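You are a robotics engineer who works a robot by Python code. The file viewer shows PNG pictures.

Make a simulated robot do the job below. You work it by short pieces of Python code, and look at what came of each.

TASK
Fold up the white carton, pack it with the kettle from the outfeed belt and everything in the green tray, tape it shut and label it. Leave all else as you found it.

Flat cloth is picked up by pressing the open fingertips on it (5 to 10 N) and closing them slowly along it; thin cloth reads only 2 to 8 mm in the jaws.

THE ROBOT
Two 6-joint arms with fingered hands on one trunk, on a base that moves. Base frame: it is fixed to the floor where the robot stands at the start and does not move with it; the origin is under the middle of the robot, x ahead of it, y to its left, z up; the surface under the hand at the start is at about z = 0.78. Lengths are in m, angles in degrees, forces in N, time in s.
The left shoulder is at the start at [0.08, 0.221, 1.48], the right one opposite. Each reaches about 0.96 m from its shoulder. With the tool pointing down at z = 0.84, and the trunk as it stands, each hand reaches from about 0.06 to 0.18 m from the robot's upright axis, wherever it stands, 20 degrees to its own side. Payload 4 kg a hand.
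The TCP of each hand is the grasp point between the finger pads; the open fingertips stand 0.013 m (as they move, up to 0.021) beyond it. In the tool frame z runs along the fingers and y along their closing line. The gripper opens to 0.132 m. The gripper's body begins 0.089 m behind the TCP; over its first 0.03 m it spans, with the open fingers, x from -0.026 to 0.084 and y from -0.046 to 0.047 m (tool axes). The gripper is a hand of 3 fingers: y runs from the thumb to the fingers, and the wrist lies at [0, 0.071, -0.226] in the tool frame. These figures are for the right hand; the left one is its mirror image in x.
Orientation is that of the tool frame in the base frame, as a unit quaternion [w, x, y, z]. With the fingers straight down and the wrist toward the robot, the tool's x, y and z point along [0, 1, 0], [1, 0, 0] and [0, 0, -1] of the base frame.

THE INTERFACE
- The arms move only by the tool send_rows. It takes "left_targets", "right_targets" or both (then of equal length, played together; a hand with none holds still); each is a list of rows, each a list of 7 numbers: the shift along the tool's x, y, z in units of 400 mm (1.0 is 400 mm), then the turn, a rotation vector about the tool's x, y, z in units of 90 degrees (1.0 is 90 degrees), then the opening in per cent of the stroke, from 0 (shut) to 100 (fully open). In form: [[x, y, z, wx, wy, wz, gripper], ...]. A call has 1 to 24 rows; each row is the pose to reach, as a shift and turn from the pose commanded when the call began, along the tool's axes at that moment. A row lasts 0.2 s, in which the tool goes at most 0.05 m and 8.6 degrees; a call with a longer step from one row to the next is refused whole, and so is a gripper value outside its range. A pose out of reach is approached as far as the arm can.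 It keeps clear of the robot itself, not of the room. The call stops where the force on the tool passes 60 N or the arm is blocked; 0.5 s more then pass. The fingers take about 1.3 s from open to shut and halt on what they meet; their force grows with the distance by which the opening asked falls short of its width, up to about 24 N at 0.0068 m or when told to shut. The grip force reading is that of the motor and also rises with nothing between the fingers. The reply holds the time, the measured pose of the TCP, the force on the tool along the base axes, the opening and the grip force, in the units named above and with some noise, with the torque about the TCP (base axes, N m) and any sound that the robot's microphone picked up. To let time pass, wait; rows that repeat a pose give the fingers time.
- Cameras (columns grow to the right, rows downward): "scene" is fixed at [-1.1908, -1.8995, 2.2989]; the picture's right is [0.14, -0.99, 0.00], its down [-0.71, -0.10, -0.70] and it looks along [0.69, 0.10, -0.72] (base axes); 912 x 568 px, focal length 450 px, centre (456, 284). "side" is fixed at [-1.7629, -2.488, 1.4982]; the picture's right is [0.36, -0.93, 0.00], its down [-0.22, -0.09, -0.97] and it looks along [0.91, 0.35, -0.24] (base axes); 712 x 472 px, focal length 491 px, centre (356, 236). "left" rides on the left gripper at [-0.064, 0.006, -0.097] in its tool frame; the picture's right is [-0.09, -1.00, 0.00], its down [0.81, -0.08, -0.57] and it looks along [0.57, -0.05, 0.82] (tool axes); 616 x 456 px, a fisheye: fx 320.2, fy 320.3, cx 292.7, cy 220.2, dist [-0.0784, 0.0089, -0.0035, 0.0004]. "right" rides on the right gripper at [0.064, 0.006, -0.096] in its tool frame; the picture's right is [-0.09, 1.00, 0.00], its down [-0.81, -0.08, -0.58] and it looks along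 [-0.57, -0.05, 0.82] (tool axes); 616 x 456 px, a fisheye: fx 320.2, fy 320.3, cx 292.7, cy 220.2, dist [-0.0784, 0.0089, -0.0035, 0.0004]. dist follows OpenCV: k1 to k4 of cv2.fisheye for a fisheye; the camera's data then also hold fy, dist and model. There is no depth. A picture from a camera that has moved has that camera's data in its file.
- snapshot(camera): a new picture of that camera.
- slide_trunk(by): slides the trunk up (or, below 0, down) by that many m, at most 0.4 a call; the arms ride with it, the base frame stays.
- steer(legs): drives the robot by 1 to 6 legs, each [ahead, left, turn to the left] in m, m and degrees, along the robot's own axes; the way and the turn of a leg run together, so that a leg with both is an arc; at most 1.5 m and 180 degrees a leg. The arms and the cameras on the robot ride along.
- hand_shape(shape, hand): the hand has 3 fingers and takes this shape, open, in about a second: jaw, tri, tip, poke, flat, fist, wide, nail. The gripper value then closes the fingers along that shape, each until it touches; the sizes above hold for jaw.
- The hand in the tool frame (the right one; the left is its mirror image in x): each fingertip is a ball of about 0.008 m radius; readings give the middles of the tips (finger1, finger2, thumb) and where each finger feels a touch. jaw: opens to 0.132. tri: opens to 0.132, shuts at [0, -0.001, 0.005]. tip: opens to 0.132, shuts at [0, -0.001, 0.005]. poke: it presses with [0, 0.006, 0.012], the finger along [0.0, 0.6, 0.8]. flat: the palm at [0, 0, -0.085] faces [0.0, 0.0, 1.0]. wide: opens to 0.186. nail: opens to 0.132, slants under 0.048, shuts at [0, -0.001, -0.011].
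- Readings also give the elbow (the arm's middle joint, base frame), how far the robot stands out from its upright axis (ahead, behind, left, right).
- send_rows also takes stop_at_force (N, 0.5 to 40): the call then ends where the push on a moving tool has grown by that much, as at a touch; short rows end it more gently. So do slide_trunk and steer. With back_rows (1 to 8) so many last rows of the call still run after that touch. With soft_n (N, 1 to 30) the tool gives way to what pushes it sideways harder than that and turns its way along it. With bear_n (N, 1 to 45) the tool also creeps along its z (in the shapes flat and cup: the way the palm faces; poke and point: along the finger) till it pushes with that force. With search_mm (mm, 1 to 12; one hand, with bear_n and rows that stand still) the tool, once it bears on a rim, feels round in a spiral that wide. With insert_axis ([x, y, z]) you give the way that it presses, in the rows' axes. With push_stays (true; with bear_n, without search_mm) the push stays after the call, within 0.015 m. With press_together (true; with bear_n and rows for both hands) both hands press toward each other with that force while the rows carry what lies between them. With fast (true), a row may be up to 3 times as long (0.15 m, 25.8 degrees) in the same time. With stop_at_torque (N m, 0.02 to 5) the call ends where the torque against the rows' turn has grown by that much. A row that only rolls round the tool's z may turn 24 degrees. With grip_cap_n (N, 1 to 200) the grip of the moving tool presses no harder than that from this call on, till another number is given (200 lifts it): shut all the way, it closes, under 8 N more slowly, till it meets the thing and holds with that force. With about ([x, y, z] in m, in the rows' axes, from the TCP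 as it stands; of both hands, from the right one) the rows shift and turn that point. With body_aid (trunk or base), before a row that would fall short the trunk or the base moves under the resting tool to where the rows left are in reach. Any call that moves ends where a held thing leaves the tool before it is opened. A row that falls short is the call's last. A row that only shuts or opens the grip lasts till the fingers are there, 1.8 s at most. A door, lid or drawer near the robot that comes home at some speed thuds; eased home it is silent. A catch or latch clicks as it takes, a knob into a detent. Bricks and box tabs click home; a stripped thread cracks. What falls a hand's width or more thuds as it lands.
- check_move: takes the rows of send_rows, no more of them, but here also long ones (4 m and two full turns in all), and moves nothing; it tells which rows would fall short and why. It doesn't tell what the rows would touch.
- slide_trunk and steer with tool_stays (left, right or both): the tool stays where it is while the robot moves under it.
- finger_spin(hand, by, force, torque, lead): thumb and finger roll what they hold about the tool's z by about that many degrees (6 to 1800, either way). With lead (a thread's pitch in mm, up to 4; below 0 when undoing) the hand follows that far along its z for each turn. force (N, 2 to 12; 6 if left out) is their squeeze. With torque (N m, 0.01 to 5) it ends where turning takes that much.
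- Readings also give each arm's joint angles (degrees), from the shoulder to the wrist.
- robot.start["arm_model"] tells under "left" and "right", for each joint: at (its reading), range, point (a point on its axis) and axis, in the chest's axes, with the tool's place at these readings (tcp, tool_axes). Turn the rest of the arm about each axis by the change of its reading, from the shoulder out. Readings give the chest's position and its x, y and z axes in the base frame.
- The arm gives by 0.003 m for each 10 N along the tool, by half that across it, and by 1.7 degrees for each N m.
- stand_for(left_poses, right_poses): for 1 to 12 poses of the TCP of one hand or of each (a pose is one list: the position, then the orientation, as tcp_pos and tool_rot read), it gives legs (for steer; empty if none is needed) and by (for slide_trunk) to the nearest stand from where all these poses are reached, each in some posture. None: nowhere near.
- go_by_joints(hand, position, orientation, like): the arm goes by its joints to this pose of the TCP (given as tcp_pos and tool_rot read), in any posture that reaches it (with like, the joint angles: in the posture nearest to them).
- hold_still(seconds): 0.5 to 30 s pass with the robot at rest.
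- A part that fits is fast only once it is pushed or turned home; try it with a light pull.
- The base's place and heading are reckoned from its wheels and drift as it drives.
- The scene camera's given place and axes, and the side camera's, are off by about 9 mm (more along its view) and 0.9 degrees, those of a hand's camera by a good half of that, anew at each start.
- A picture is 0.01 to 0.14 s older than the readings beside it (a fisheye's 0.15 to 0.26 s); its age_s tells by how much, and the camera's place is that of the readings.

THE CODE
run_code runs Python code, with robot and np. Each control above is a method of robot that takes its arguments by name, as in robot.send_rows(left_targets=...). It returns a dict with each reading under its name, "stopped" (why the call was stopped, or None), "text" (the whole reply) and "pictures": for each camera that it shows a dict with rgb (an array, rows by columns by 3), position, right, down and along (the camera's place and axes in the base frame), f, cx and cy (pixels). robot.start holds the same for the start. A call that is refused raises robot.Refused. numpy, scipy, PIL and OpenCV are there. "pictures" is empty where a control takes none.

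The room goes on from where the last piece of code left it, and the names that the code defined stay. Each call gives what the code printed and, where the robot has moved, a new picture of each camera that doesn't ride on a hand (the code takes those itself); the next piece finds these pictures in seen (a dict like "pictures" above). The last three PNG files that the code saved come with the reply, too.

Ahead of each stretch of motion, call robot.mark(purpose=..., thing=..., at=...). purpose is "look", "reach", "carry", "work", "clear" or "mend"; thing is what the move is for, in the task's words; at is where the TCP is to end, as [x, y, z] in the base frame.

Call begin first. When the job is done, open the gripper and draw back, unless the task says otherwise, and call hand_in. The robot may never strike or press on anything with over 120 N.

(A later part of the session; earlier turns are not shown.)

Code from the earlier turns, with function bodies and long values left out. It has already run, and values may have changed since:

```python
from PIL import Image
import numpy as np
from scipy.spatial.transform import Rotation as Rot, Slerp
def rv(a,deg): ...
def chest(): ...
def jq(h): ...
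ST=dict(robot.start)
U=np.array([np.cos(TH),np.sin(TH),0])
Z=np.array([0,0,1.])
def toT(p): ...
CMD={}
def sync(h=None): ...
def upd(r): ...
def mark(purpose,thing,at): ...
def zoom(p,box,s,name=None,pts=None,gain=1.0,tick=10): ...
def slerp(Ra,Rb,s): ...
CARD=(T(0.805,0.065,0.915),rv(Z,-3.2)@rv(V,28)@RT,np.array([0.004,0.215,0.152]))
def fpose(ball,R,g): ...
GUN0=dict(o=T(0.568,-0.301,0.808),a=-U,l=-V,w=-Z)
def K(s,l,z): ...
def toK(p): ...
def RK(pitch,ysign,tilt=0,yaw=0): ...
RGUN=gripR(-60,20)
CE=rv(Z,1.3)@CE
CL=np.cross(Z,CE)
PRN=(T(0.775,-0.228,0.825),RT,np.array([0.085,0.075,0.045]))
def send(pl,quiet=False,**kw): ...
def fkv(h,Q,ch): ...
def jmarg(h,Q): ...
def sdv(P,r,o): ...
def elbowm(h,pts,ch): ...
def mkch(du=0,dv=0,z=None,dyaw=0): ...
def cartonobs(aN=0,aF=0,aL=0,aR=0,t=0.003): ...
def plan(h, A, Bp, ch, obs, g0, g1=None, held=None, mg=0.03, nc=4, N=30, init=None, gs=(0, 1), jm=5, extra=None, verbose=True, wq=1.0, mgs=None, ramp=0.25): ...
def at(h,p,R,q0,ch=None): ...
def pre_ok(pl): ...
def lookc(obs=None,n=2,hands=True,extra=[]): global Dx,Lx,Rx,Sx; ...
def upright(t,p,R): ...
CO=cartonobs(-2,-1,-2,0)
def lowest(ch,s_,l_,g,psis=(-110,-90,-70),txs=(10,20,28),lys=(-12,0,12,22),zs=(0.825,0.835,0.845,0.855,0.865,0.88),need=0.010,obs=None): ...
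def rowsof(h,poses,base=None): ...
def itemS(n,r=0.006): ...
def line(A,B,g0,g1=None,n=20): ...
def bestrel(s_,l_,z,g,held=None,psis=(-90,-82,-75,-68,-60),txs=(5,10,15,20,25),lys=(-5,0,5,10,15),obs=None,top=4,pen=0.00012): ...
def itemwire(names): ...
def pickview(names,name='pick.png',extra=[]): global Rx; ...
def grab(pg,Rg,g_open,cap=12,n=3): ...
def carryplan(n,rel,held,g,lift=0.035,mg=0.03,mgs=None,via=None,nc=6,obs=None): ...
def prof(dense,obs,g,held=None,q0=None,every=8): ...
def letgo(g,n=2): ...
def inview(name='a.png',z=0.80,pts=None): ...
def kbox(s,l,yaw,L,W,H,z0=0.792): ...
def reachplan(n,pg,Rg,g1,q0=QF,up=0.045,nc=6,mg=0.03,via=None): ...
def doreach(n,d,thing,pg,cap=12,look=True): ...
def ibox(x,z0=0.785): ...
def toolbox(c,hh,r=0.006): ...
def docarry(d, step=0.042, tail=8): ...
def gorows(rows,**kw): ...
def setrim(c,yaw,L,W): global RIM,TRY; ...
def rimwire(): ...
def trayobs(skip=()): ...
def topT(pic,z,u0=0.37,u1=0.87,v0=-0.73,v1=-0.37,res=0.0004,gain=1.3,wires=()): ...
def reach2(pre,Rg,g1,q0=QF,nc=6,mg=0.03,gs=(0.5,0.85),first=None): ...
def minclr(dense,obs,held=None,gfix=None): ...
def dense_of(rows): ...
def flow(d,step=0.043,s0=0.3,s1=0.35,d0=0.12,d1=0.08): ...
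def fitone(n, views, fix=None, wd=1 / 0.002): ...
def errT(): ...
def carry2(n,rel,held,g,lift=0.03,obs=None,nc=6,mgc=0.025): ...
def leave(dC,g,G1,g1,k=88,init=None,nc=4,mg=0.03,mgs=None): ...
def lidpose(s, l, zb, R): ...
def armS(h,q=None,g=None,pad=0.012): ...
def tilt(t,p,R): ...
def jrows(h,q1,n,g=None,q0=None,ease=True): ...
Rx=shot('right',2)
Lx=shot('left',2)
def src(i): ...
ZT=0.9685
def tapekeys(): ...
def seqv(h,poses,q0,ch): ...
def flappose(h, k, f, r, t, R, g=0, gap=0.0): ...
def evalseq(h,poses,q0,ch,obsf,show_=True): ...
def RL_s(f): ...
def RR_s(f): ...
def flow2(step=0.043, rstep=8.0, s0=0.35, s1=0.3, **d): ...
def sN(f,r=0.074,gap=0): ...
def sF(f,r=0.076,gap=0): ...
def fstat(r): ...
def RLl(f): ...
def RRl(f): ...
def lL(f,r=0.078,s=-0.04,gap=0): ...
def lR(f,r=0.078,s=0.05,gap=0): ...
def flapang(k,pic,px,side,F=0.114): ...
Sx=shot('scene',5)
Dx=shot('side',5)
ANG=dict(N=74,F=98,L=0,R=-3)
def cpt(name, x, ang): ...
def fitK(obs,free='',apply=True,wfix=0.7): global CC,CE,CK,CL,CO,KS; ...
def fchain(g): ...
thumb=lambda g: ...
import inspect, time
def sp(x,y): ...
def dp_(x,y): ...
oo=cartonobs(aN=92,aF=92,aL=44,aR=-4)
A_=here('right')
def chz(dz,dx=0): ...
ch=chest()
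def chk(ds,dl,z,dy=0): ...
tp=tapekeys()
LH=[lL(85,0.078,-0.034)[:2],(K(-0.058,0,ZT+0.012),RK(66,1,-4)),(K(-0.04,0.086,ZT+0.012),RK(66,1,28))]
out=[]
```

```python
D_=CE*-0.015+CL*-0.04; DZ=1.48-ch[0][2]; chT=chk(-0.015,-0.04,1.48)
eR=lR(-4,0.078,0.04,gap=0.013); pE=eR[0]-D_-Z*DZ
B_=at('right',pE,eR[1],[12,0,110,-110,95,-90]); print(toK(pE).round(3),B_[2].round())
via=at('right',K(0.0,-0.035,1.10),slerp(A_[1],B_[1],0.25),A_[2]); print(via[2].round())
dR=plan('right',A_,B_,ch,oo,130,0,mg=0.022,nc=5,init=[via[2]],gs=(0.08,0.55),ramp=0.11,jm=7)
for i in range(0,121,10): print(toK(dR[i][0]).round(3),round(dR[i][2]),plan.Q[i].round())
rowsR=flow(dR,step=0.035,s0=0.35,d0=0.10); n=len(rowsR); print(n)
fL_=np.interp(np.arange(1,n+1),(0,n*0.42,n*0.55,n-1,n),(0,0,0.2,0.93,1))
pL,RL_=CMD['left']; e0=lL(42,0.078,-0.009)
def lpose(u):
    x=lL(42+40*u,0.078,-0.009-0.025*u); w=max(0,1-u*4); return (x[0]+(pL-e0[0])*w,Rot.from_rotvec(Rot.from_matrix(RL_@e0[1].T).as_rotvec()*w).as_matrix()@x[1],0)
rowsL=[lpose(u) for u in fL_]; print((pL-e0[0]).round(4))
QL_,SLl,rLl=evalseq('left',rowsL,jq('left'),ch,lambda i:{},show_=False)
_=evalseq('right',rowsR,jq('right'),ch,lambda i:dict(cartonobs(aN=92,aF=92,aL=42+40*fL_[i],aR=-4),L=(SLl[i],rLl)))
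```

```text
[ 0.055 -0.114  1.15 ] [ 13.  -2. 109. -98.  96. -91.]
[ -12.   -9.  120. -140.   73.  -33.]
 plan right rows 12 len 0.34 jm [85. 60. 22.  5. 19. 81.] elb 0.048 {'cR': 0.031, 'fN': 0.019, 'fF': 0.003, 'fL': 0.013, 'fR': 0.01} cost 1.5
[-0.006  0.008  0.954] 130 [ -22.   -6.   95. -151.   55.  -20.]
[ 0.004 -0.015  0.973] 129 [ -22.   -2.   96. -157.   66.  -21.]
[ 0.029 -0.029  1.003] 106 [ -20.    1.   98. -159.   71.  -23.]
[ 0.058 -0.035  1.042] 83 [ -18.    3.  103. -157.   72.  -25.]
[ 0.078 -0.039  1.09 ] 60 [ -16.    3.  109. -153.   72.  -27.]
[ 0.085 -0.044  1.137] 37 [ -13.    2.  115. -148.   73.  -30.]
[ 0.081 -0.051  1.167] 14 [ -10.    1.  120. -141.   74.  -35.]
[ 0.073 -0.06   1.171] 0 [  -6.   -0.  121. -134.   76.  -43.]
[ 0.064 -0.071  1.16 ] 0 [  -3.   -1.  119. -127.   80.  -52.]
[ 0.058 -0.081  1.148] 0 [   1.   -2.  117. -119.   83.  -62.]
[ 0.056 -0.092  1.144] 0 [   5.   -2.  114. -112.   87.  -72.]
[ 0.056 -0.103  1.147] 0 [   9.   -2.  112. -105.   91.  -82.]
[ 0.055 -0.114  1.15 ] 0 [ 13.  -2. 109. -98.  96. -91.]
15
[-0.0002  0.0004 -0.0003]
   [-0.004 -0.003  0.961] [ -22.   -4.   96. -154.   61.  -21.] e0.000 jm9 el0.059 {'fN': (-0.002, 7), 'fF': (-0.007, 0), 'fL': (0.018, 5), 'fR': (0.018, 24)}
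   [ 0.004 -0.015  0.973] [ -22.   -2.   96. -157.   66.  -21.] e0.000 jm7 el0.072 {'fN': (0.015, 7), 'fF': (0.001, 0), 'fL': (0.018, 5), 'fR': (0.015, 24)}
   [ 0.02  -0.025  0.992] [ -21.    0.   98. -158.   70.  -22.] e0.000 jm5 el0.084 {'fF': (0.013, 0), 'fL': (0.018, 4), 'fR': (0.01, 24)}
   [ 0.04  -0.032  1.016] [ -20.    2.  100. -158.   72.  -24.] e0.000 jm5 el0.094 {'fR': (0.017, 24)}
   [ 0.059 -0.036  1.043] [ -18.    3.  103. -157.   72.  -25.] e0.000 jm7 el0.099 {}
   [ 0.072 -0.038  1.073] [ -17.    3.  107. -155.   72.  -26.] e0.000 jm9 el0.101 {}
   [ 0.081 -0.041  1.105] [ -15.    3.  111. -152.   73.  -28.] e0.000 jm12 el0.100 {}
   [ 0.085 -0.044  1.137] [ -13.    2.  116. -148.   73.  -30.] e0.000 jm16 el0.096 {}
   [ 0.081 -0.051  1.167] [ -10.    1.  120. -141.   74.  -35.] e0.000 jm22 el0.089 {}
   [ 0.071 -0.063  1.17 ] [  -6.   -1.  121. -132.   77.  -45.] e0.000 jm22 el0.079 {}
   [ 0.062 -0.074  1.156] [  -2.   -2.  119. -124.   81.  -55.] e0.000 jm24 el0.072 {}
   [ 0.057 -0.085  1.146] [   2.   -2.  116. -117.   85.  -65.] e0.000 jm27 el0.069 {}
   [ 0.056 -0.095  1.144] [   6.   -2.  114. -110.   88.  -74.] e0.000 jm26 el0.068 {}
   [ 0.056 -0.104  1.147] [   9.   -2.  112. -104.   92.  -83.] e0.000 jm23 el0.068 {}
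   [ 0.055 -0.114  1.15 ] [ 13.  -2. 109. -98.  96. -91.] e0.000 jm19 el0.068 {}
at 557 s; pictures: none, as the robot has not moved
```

```python
RA=A_[1]; RB=B_[1]; kE=toK(pE)
keys=[(-0.005,0.004,0.967,128,0),(-0.004,0.000,0.981,110,0),(-0.003,-0.003,0.997,90,0),(-0.001,-0.006,1.016,70,0.02),(0.002,-0.009,1.038,50,0.06),(0.006,-0.013,1.063,30,0.12),(0.011,-0.019,1.089,10,0.20),(0.017,-0.028,1.112,0,0.31),(0.024,-0.040,1.130,0,0.42),(0.031,-0.054,1.141,0,0.53),(0.037,-0.069,1.147,0,0.64),(0.043,-0.084,1.15,0,0.75),(0.049,-0.098,1.15,0,0.86),(0.053,-0.109,1.15,0,0.95),(kE[0],kE[1],kE[2],0,1)]
print(np.degrees(Rot.from_matrix(RA.T@RB).magnitude()))
rowsR=[(K(s,l,z),slerp(RA,RB,f),g) for s,l,z,g,f in keys]; n=len(rowsR)
fL_=np.interp(np.arange(1,n+1),(0,6,8,n-1,n),(0,0,0.18,0.93,1)); rowsL=[lpose(u) for u in fL_]
QL_,SLl,rLl=evalseq('left',rowsL,jq('left'),ch,lambda i:{},show_=False)
_=evalseq('right',rowsR,jq('right'),ch,lambda i:dict(cartonobs(aN=92,aF=92,aL=42+40*fL_[i],aR=-4),L=(SLl[i],rLl)))
print(pre_ok({'left':rowsL,'right':rowsR}))
```

```text
65.85861299379457
   [-0.005  0.004  0.967] [ -22.   -6.   98. -151.   57.  -20.] e0.000 jm12 el0.046 {'fN': (-0.004, 7), 'fF': (0.005, 0), 'fL': (0.014, 5), 'fR': (0.018, 24)}
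   [-0.004 -0.     0.981] [ -21.   -6.  100. -152.   60.  -19.] e0.000 jm12 el0.046 {'fN': (0.004, 7), 'fF': (0.012, 0), 'fL': (0.012, 4), 'fR': (0.015, 24)}
   [-0.003 -0.003  0.997] [ -21.   -6.  103. -152.   62.  -18.] e0.000 jm11 el0.045 {'fN': (0.017, 7), 'fL': (0.007, 4), 'fR': (0.013, 24)}
   [-0.001 -0.006  1.016] [ -20.   -6.  106. -152.   65.  -19.] e0.000 jm12 el0.046 {'fL': (0.007, 3), 'fR': (0.014, 24)}
   [ 0.002 -0.009  1.038] [ -19.   -6.  109. -150.   67.  -21.] e0.000 jm13 el0.046 {'fL': (0.013, 1)}
   [ 0.006 -0.013  1.063] [ -17.   -6.  113. -148.   69.  -24.] e0.000 jm16 el0.046 {}
   [ 0.011 -0.019  1.089] [ -15.   -6.  117. -144.   71.  -28.] e0.000 jm19 el0.046 {}
   [ 0.017 -0.028  1.112] [ -12.   -7.  120. -138.   73.  -36.] e0.000 jm23 el0.047 {}
   [ 0.024 -0.04   1.13 ] [  -8.   -7.  121. -132.   75.  -44.] e0.000 jm22 el0.046 {}
   [ 0.031 -0.054  1.141] [  -4.   -7.  121. -124.   78.  -53.] e0.000 jm22 el0.046 {}
   [ 0.037 -0.069  1.147] [   1.   -6.  120. -117.   81.  -63.] e0.000 jm23 el0.045 {}
   [ 0.043 -0.084  1.15 ] [   5.   -5.  117. -111.   85.  -72.] e0.000 jm25 el0.048 {}
   [ 0.049 -0.098  1.15 ] [   9.   -4.  114. -105.   89.  -81.] e0.000 jm25 el0.056 {}
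   [ 0.053 -0.109  1.15 ] [  11.   -3.  111. -100.   93.  -88.] e0.000 jm21 el0.063 {}
   [ 0.055 -0.114  1.15 ] [ 13.  -2. 109. -98.  96. -91.] e0.000 jm19 el0.068 {}
True
at 557 s; pictures: scene, side
```

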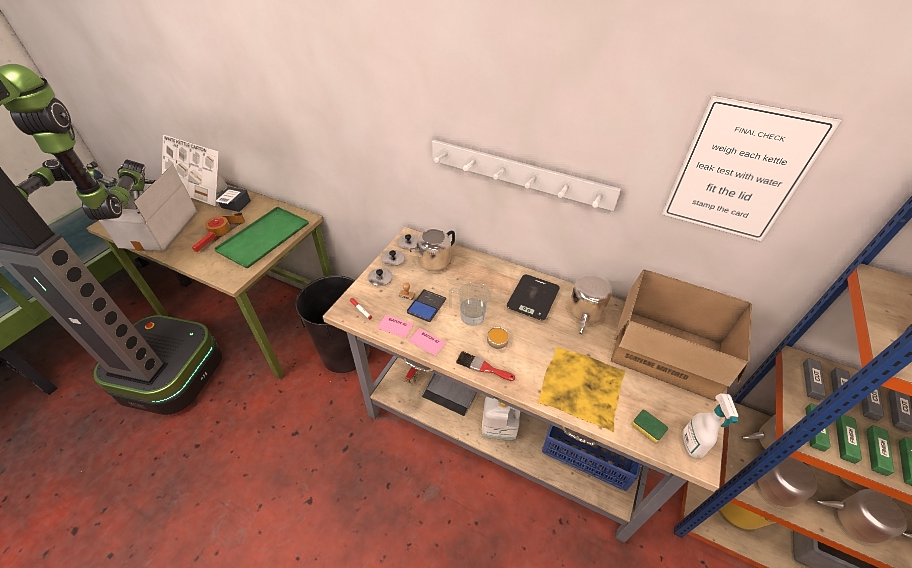

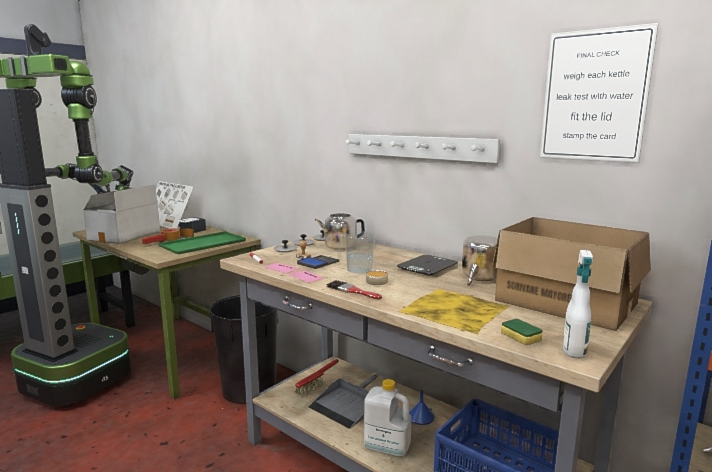

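```python
keys[0]=(-0.005,0.003,0.966,126,0); keys[1]=(-0.004,-0.002,0.978,106,0); keys[2]=(-0.003,-0.006,0.992,86,0); keys[3]=(-0.001,-0.010,1.010,66,0.02); keys[4]=(0.002,-0.013,1.033,46,0.06); keys[5]=(0.006,-0.016,1.060,26,0.12); keys[6]=(0.011,-0.021,1.088,6,0.2)
rowsR=[(K(s,l,z),slerp(RA,RB,f),g) for s,l,z,g,f in keys]
pl={'left':rowsL,'right':rowsR}
mark('work','left long top flap of the white carton',rowsL[-1][0])
r=send(pl,quiet=True); fstat(r); print(r.get('heard'),r.get('right_touch'),r.get('left_touch'))
time.sleep(0.3); lookc(cartonobs(aN=90,aF=90,aL=82,aR=-4))
```

```text
left K [-0.0331  0.0413  0.9983] F(K) [ 1.9 -0.5  6.3] 
    right K [ 0.0566 -0.1155  1.1485] F(K) [ 0.3 -0.2 -0.1] 
None None None
at 566 s; pictures: scene, side, a.png, hands.png
```

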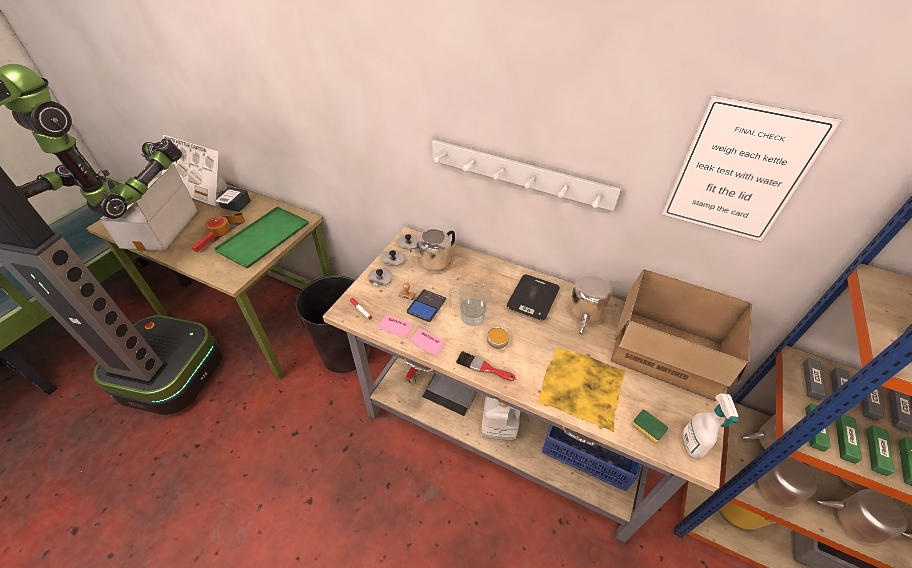

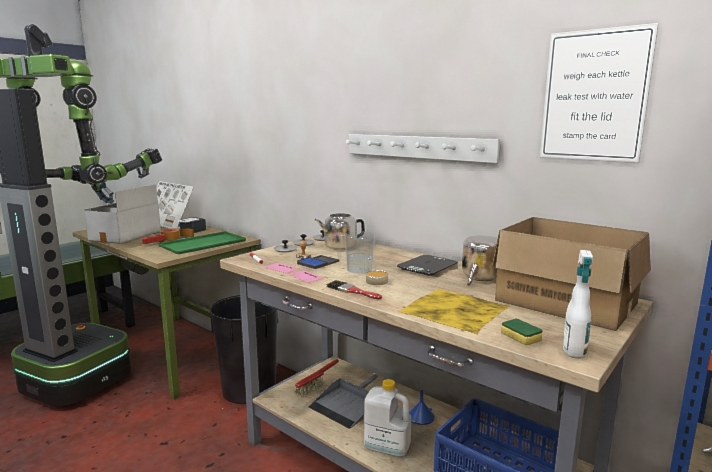

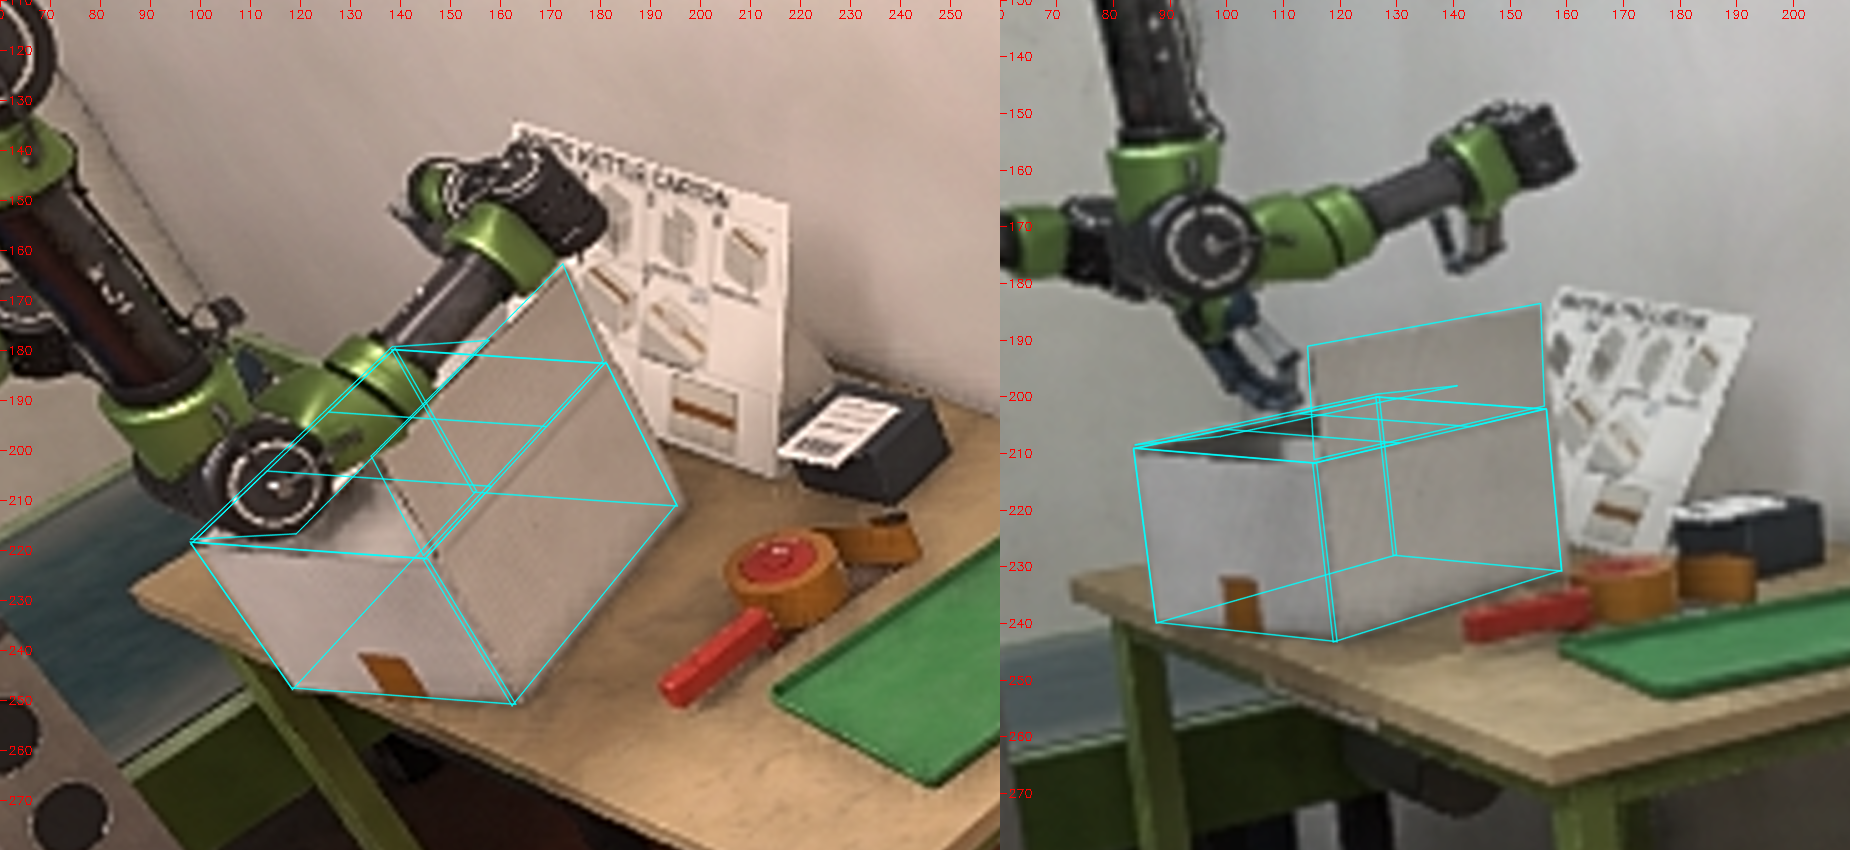

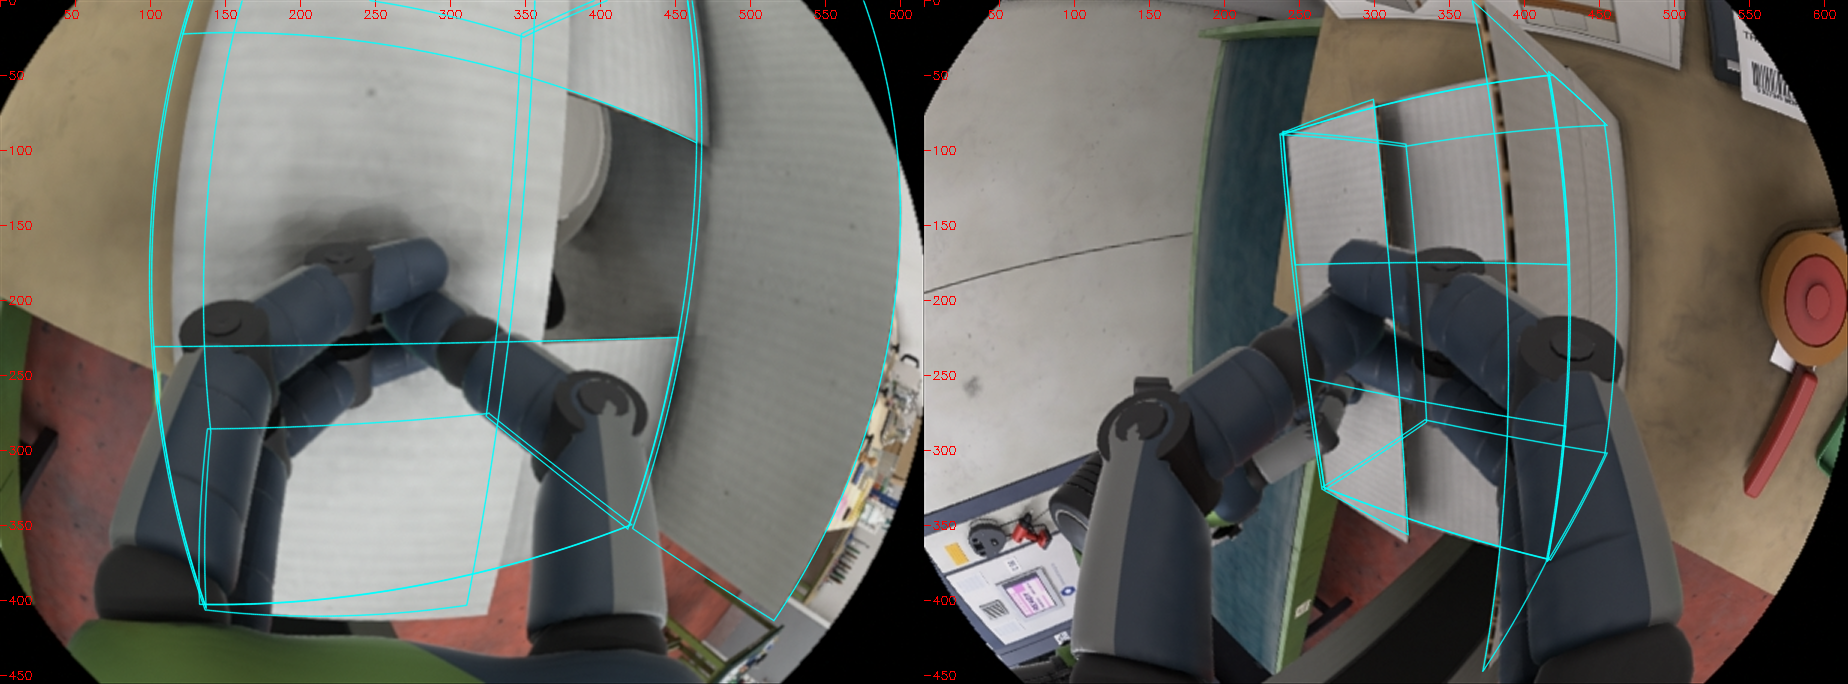

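```python
D_=CE*-0.015+CL*-0.047
hd_=np.radians(ST['robot x, y, heading'][2]); leg=[float(D_[0]*np.cos(hd_)+D_[1]*np.sin(hd_)),float(-D_[0]*np.sin(hd_)+D_[1]*np.cos(hd_)),0]; print(leg)
mark('reach','right long top flap of the white carton',CMD['right'][0]+D_+Z*DZ)
r=robot.steer(legs=[leg],tool_stays='left'); upd(r); sync('left'); sync('right'); print(r['stopped'],r['robot x, y, heading'],r['chest position'],r.get('heard')); fstat(r)
time.sleep(0.3); lookc(cartonobs(aN=90,aF=90,aL=80,aR=-4))
a=zoom(Sx,(80,140,200,270),7,tick=5); b=zoom(Dx,(65,160,185,265),8,tick=5)
Image.fromarray(np.hstack([a[:840],b[:840]])).save('b.png')
```

```text
[-0.00907640711339765, -0.04849349269656563, 0]
None [0.0045, -0.1401, -4.3] [0.0032, -0.1398, 1.5818] None
    left K [-0.035   0.0401  0.9954] F(K) [-0.8 -0.7  2.9] 
    right K [ 0.041  -0.1621  1.1486] F(K) [-0.1 -1.1  0.2]
at 575 s; pictures: scene, side, a.png, hands.png, b.png
```

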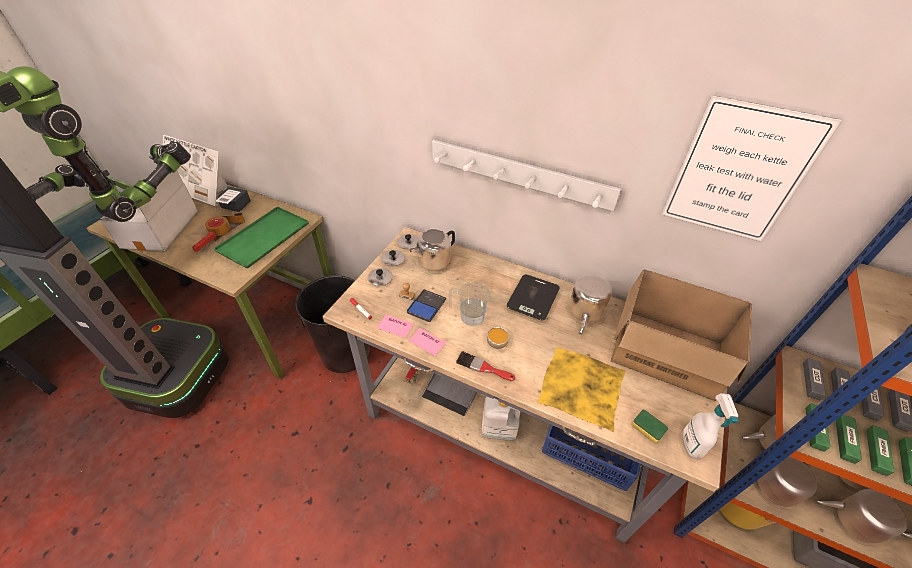

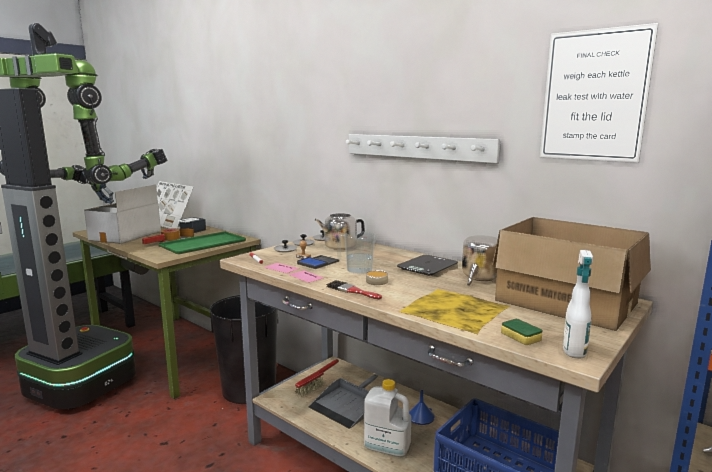

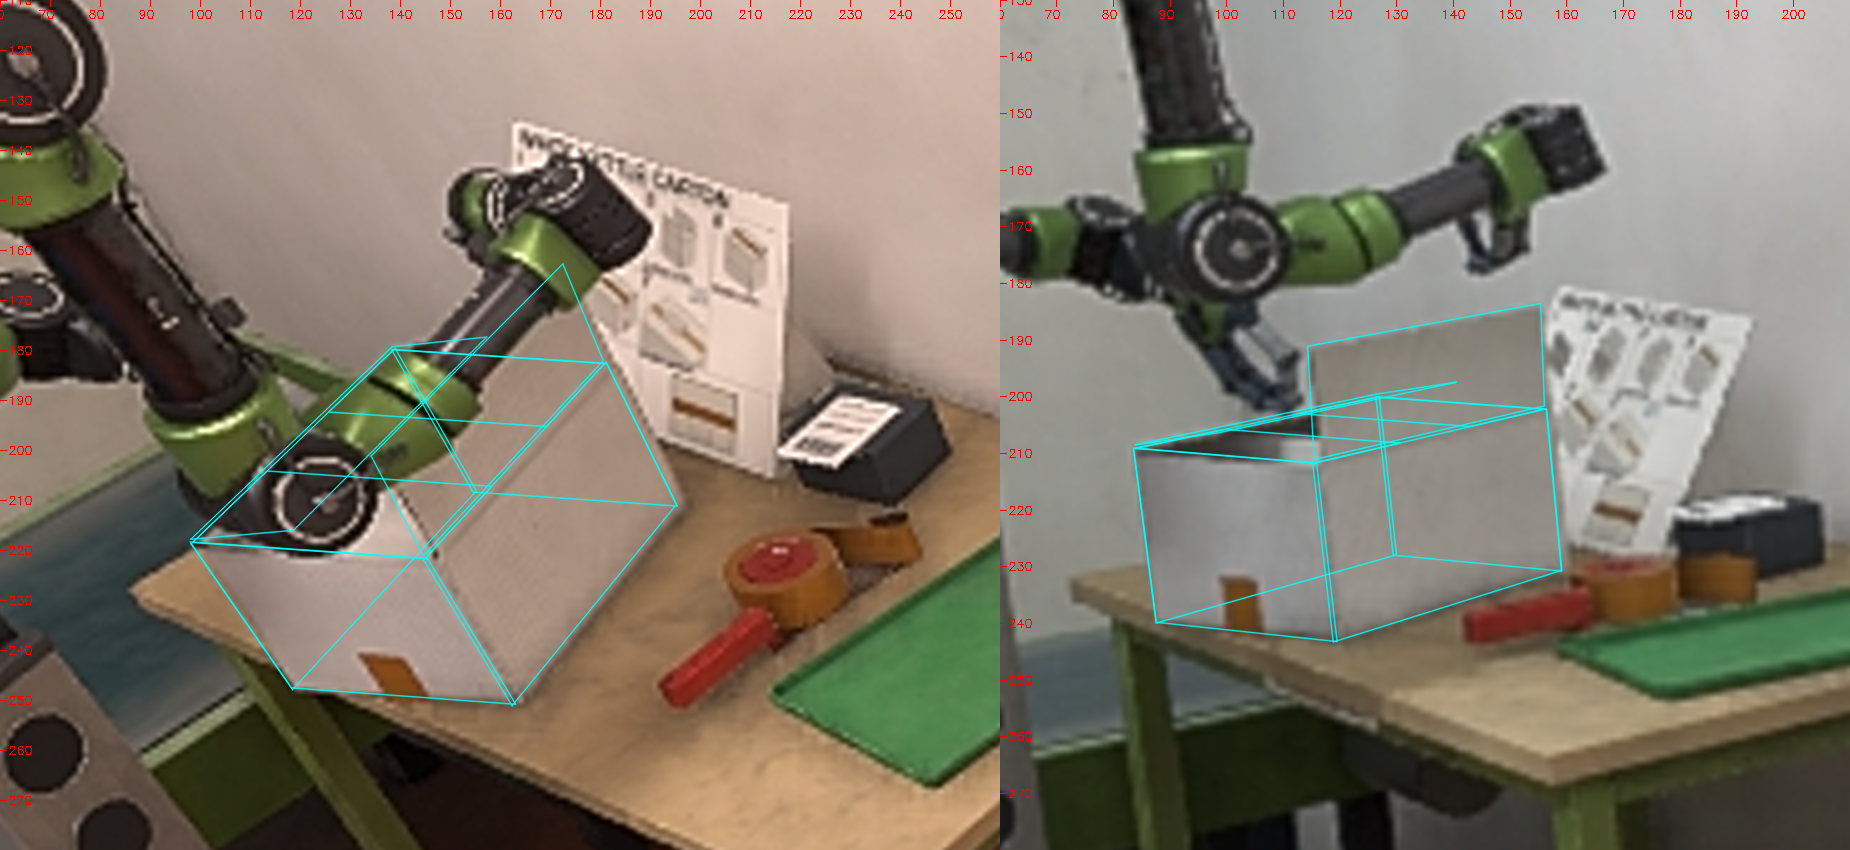

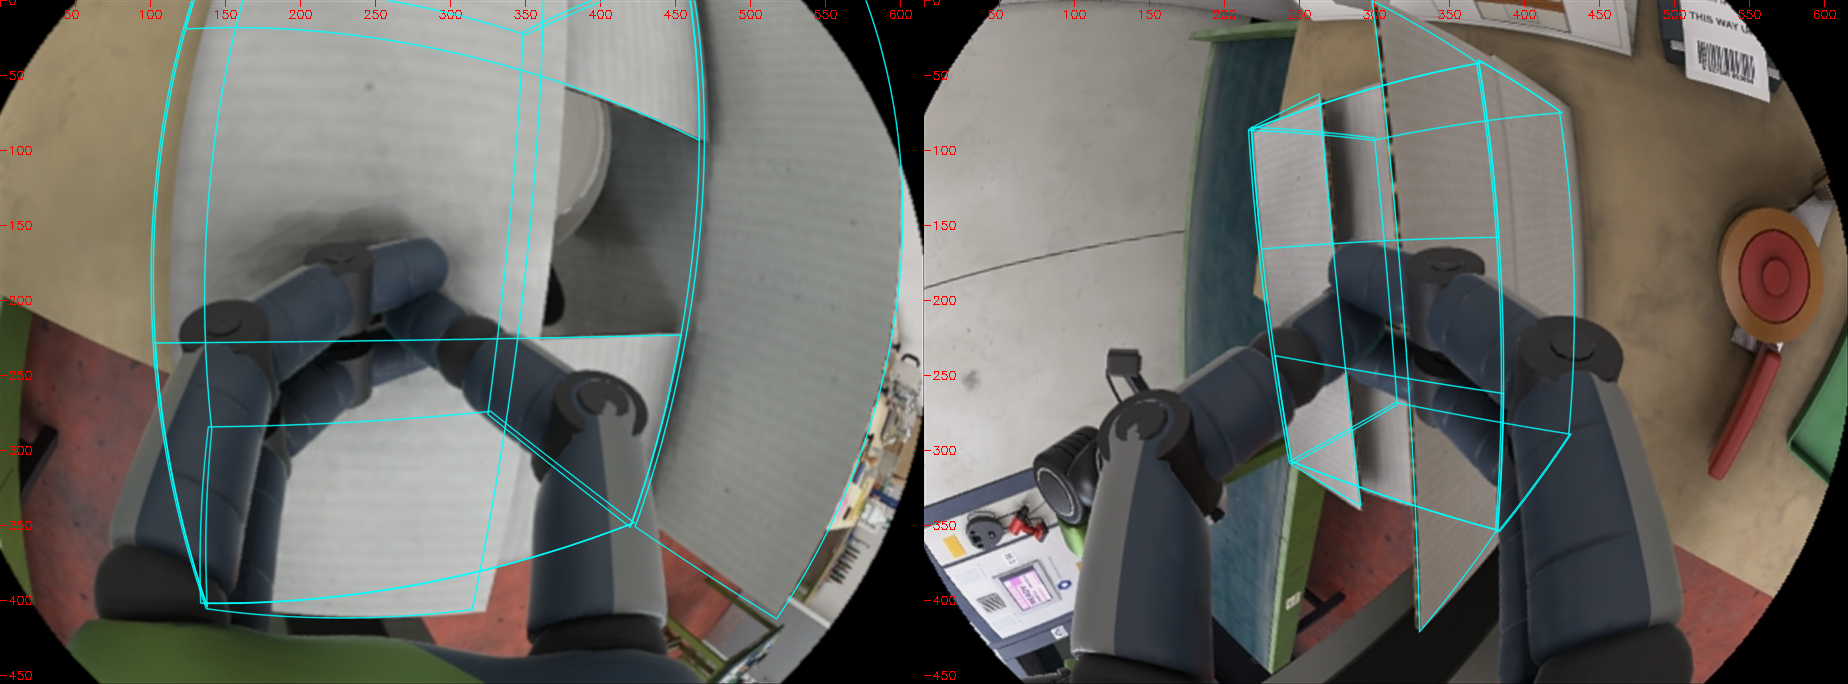

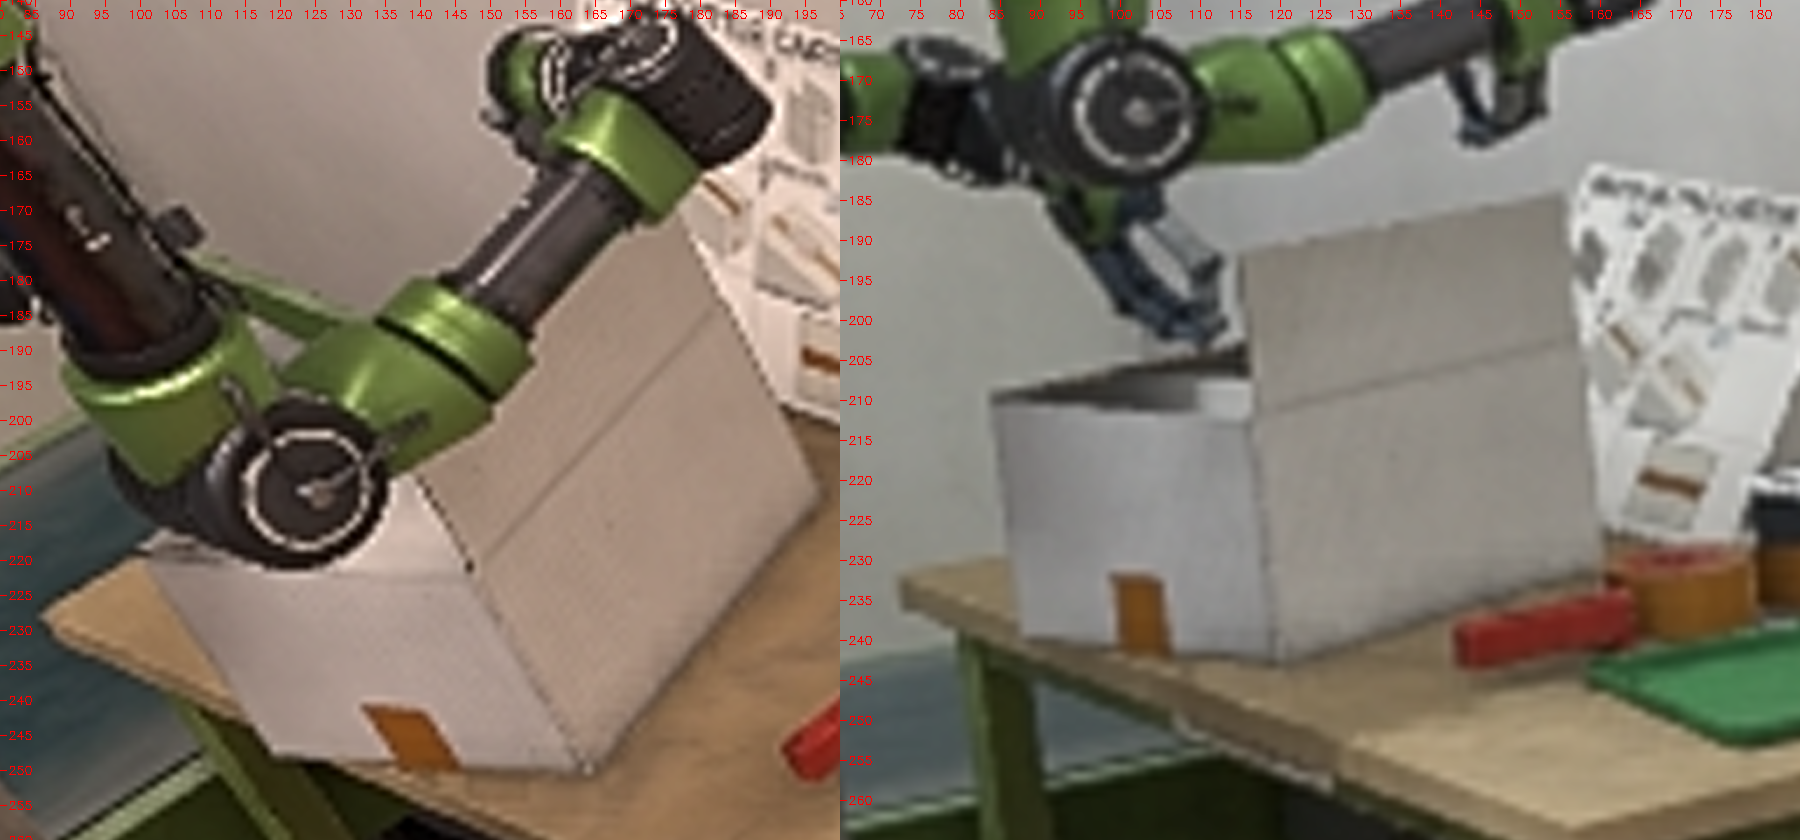

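```python
def rp(x,y): return ((x-924)/1.5,y/1.5)
def lp_(x,y): return (x/1.5,y/1.5)
obs=[(Sx,'bNR',*sp(590,772)),(Sx,'bNL',*sp(276,752)),(Sx,'hNR',*sp(472,577)),(Sx,'bFR',*sp(822,495)),
(Dx,'bNL',*dp_(1023,635)),(Dx,'bNR',*dp_(1277,662)),(Dx,'hNL',*dp_(993,401)),(Dx,'hNR',*dp_(1253,415)),(Dx,'tRN',*dp_(1240,256)),(Dx,'tRF',*dp_(1561,196)),
(Rx,'tRN',*rp(1417,630)),(Rx,'tLN',*rp(1361,511)),(Rx,'tLF',*rp(1322,97)),(Rx,'hFL',*rp(1254,131)),(Rx,'bFR',*rp(1571,108)),(Lx,'tLN',*lp_(486,611))]
ANG.update(N=90,F=90,L=80); fitK(obs,'LR')
ch=chest(); DZ=1.48-ch[0][2]; print(DZ,toK(CMD['right'][0]).round(4),toK(lR(ANG['R'],0.078,0.04)[0]).round(4))
S_,r_=armS('right',pad=0)
for f in (0,0.5,0.7,1): print(f,{k:(round(float(sdv((S_+Z*DZ*f)[None],r_,o).min()),3),int(sdv((S_+Z*DZ*f)[None],r_,o).argmin())) for k,o in dict(CO,L=armS('left',pad=0),card=CARD,prn=PRN).items() if sdv((S_+Z*DZ*f)[None],r_,o).min()<0.05})
chT=(ch[0]+Z*DZ,ch[1])
_=evalseq('left',[(CMD['left'][0],CMD['left'][1],0)],jq('left'),chT,lambda i:CO)
fr_=(-4,15,30,45,62,83,89)
_=evalseq('right',[lR(f,0.078,0.045) for f in fr_],jq('right'),chT,lambda i:cartonobs(aN=90,aF=90,aL=85,aR=fr_[i]))
```

```text
shift [-0.0009 -0.0064  0.0788] {'N': 90.0, 'F': 90.0, 'L': 78.4, 'R': -0.6} rms 0.77 [array([ 0.5, -0.2]), array([0. , 0.4])]
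[]
CC [ 0.4529 -0.0114  0.    ] yaw 17.8
-0.10180000000000011 [ 0.0417 -0.1557  1.1486] [ 0.04   -0.135   1.0487]
0 {}
0.5 {'fR': (0.027, 0)}
0.7 {'fR': (0.02, 0)}
1 {'fR': (0.018, 3)}
   [-0.034  0.047  0.995] [ -1. -26. 129.  57. -73.  91.] e0.000 jm14 el0.047 {'fN': (0.011, 7), 'fL': (-0.007, 7)}
   [ 0.045 -0.141  1.047] [ 10.  -2. 109. -99.  93. -91.] e0.000 jm22 el0.068 {'fR': (-0.003, 3)}
   [ 0.045 -0.11   1.05 ] [   5.   -3.  111. -100.   88.  -89.] e0.000 jm26 el0.061 {'fR': (-0.003, 0)}
   [ 0.045 -0.089  1.044] [   1.   -4.  111. -102.   85.  -89.] e0.000 jm29 el0.056 {'fR': (-0.002, 0)}
   [ 0.045 -0.071  1.035] [  -2.   -5.  111. -105.   82.  -89.] e0.000 jm31 el0.053 {'fR': (-0.001, 14)}
   [ 0.045 -0.055  1.02 ] [  -7.   -5.  111. -110.   79.  -89.] e0.000 jm31 el0.052 {'fR': (-0.001, 14)}
   [ 0.045 -0.041  0.996] [ -12.   -5.  111. -120.   76.  -87.] e0.000 jm32 el0.053 {'fF': (0.016, 14), 'fR': (-0.001, 14)}
   [ 0.045 -0.039  0.989] [ -13.   -5.  109. -120.   75.  -88.] e0.000 jm33 el0.052 {'fF': (0.01, 14), 'fR': (-0.002, 14)}
at 575 s; pictures: none, as the robot has not moved
```

```python
r=robot.slide_trunk(by=float(DZ),tool_stays='left'); upd(r); sync('left'); sync('right'); print(r['stopped'],r['chest position'],r.get('heard')); fstat(r)
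time.sleep(0.3); lookc(CO)
ch=chest()
aR0=ANG['R']
fr_=(aR0-4,aR0,5,11,18,26,34,42,50,58,66,73,79,83)
rowsR=[lR(f,0.077,0.045) for f in fr_]; rowsR[0]=lR(aR0,0.077,0.043,gap=0.009)
QR_,SR_,rR_=evalseq('right',rowsR,jq('right'),ch,lambda i:dict(cartonobs(aN=90,aF=90,aL=82,aR=max(fr_[i],aR0)),L=armS('left',pad=0)))
```

```text
None [0.003, -0.1387, 1.4808] None
    left K [-0.0328  0.0468  0.9974] F(K) [-0.8  0.6  3.3] 
    right K [ 0.041  -0.1568  1.0471] F(K) [-0.7  0.2 -0.2] 
   [ 0.043 -0.144  1.048] [ 11.  -2. 109. -99.  94. -91.] e0.000 jm21 el0.067 {'fR': (0.006, 3)}
   [ 0.045 -0.135  1.048] [  9.  -3. 109. -99.  92. -90.] e0.000 jm22 el0.067 {'fR': (-0.003, 3)}
   [ 0.045 -0.125  1.049] [   8.   -3.  110. -100.   91.  -90.] e0.000 jm24 el0.064 {'fR': (-0.003, 0)}
   [ 0.045 -0.116  1.049] [   6.   -3.  110. -100.   90.  -90.] e0.000 jm25 el0.062 {'fR': (-0.003, 0)}
   [ 0.045 -0.106  1.048] [   5.   -4.  111. -101.   88.  -90.] e0.000 jm27 el0.060 {'fR': (-0.003, 0)}
   [ 0.045 -0.095  1.045] [   3.   -4.  111. -102.   86.  -90.] e0.000 jm28 el0.058 {'fR': (-0.002, 0)}
   [ 0.045 -0.084  1.041] [   1.   -4.  111. -103.   85.  -89.] e0.000 jm30 el0.056 {'fR': (-0.001, 0)}
   [ 0.045 -0.075  1.036] [  -1.   -5.  111. -105.   83.  -89.] e0.000 jm31 el0.054 {'fR': (-0.001, 14)}
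   [ 0.045 -0.066  1.03 ] [  -3.   -5.  111. -107.   81.  -89.] e0.000 jm31 el0.053 {'fR': (-0.001, 14)}
   [ 0.045 -0.059  1.023] [  -5.   -5.  111. -109.   80.  -89.] e0.000 jm32 el0.052 {'fR': (-0.001, 14)}
   [ 0.045 -0.053  1.016] [  -7.   -5.  111. -112.   79.  -89.] e0.000 jm32 el0.051 {'fR': (-0.001, 14)}
   [ 0.045 -0.048  1.008] [  -9.   -5.  111. -115.   78.  -88.] e0.000 jm32 el0.052 {'fR': (-0.001, 14)}
   [ 0.045 -0.044  1.001] [ -11.   -5.  111. -118.   77.  -88.] e0.000 jm32 el0.052 {'fF': (0.019, 14), 'fR': (-0.001, 14)}
   [ 0.045 -0.042  0.996] [ -12.   -5.  110. -120.   76.  -88.] e0.000 jm32 el0.052 {'fF': (0.016, 14), 'fR': (-0.001, 14)}
at 585 s; pictures: scene, side, a.png, hands.png
```

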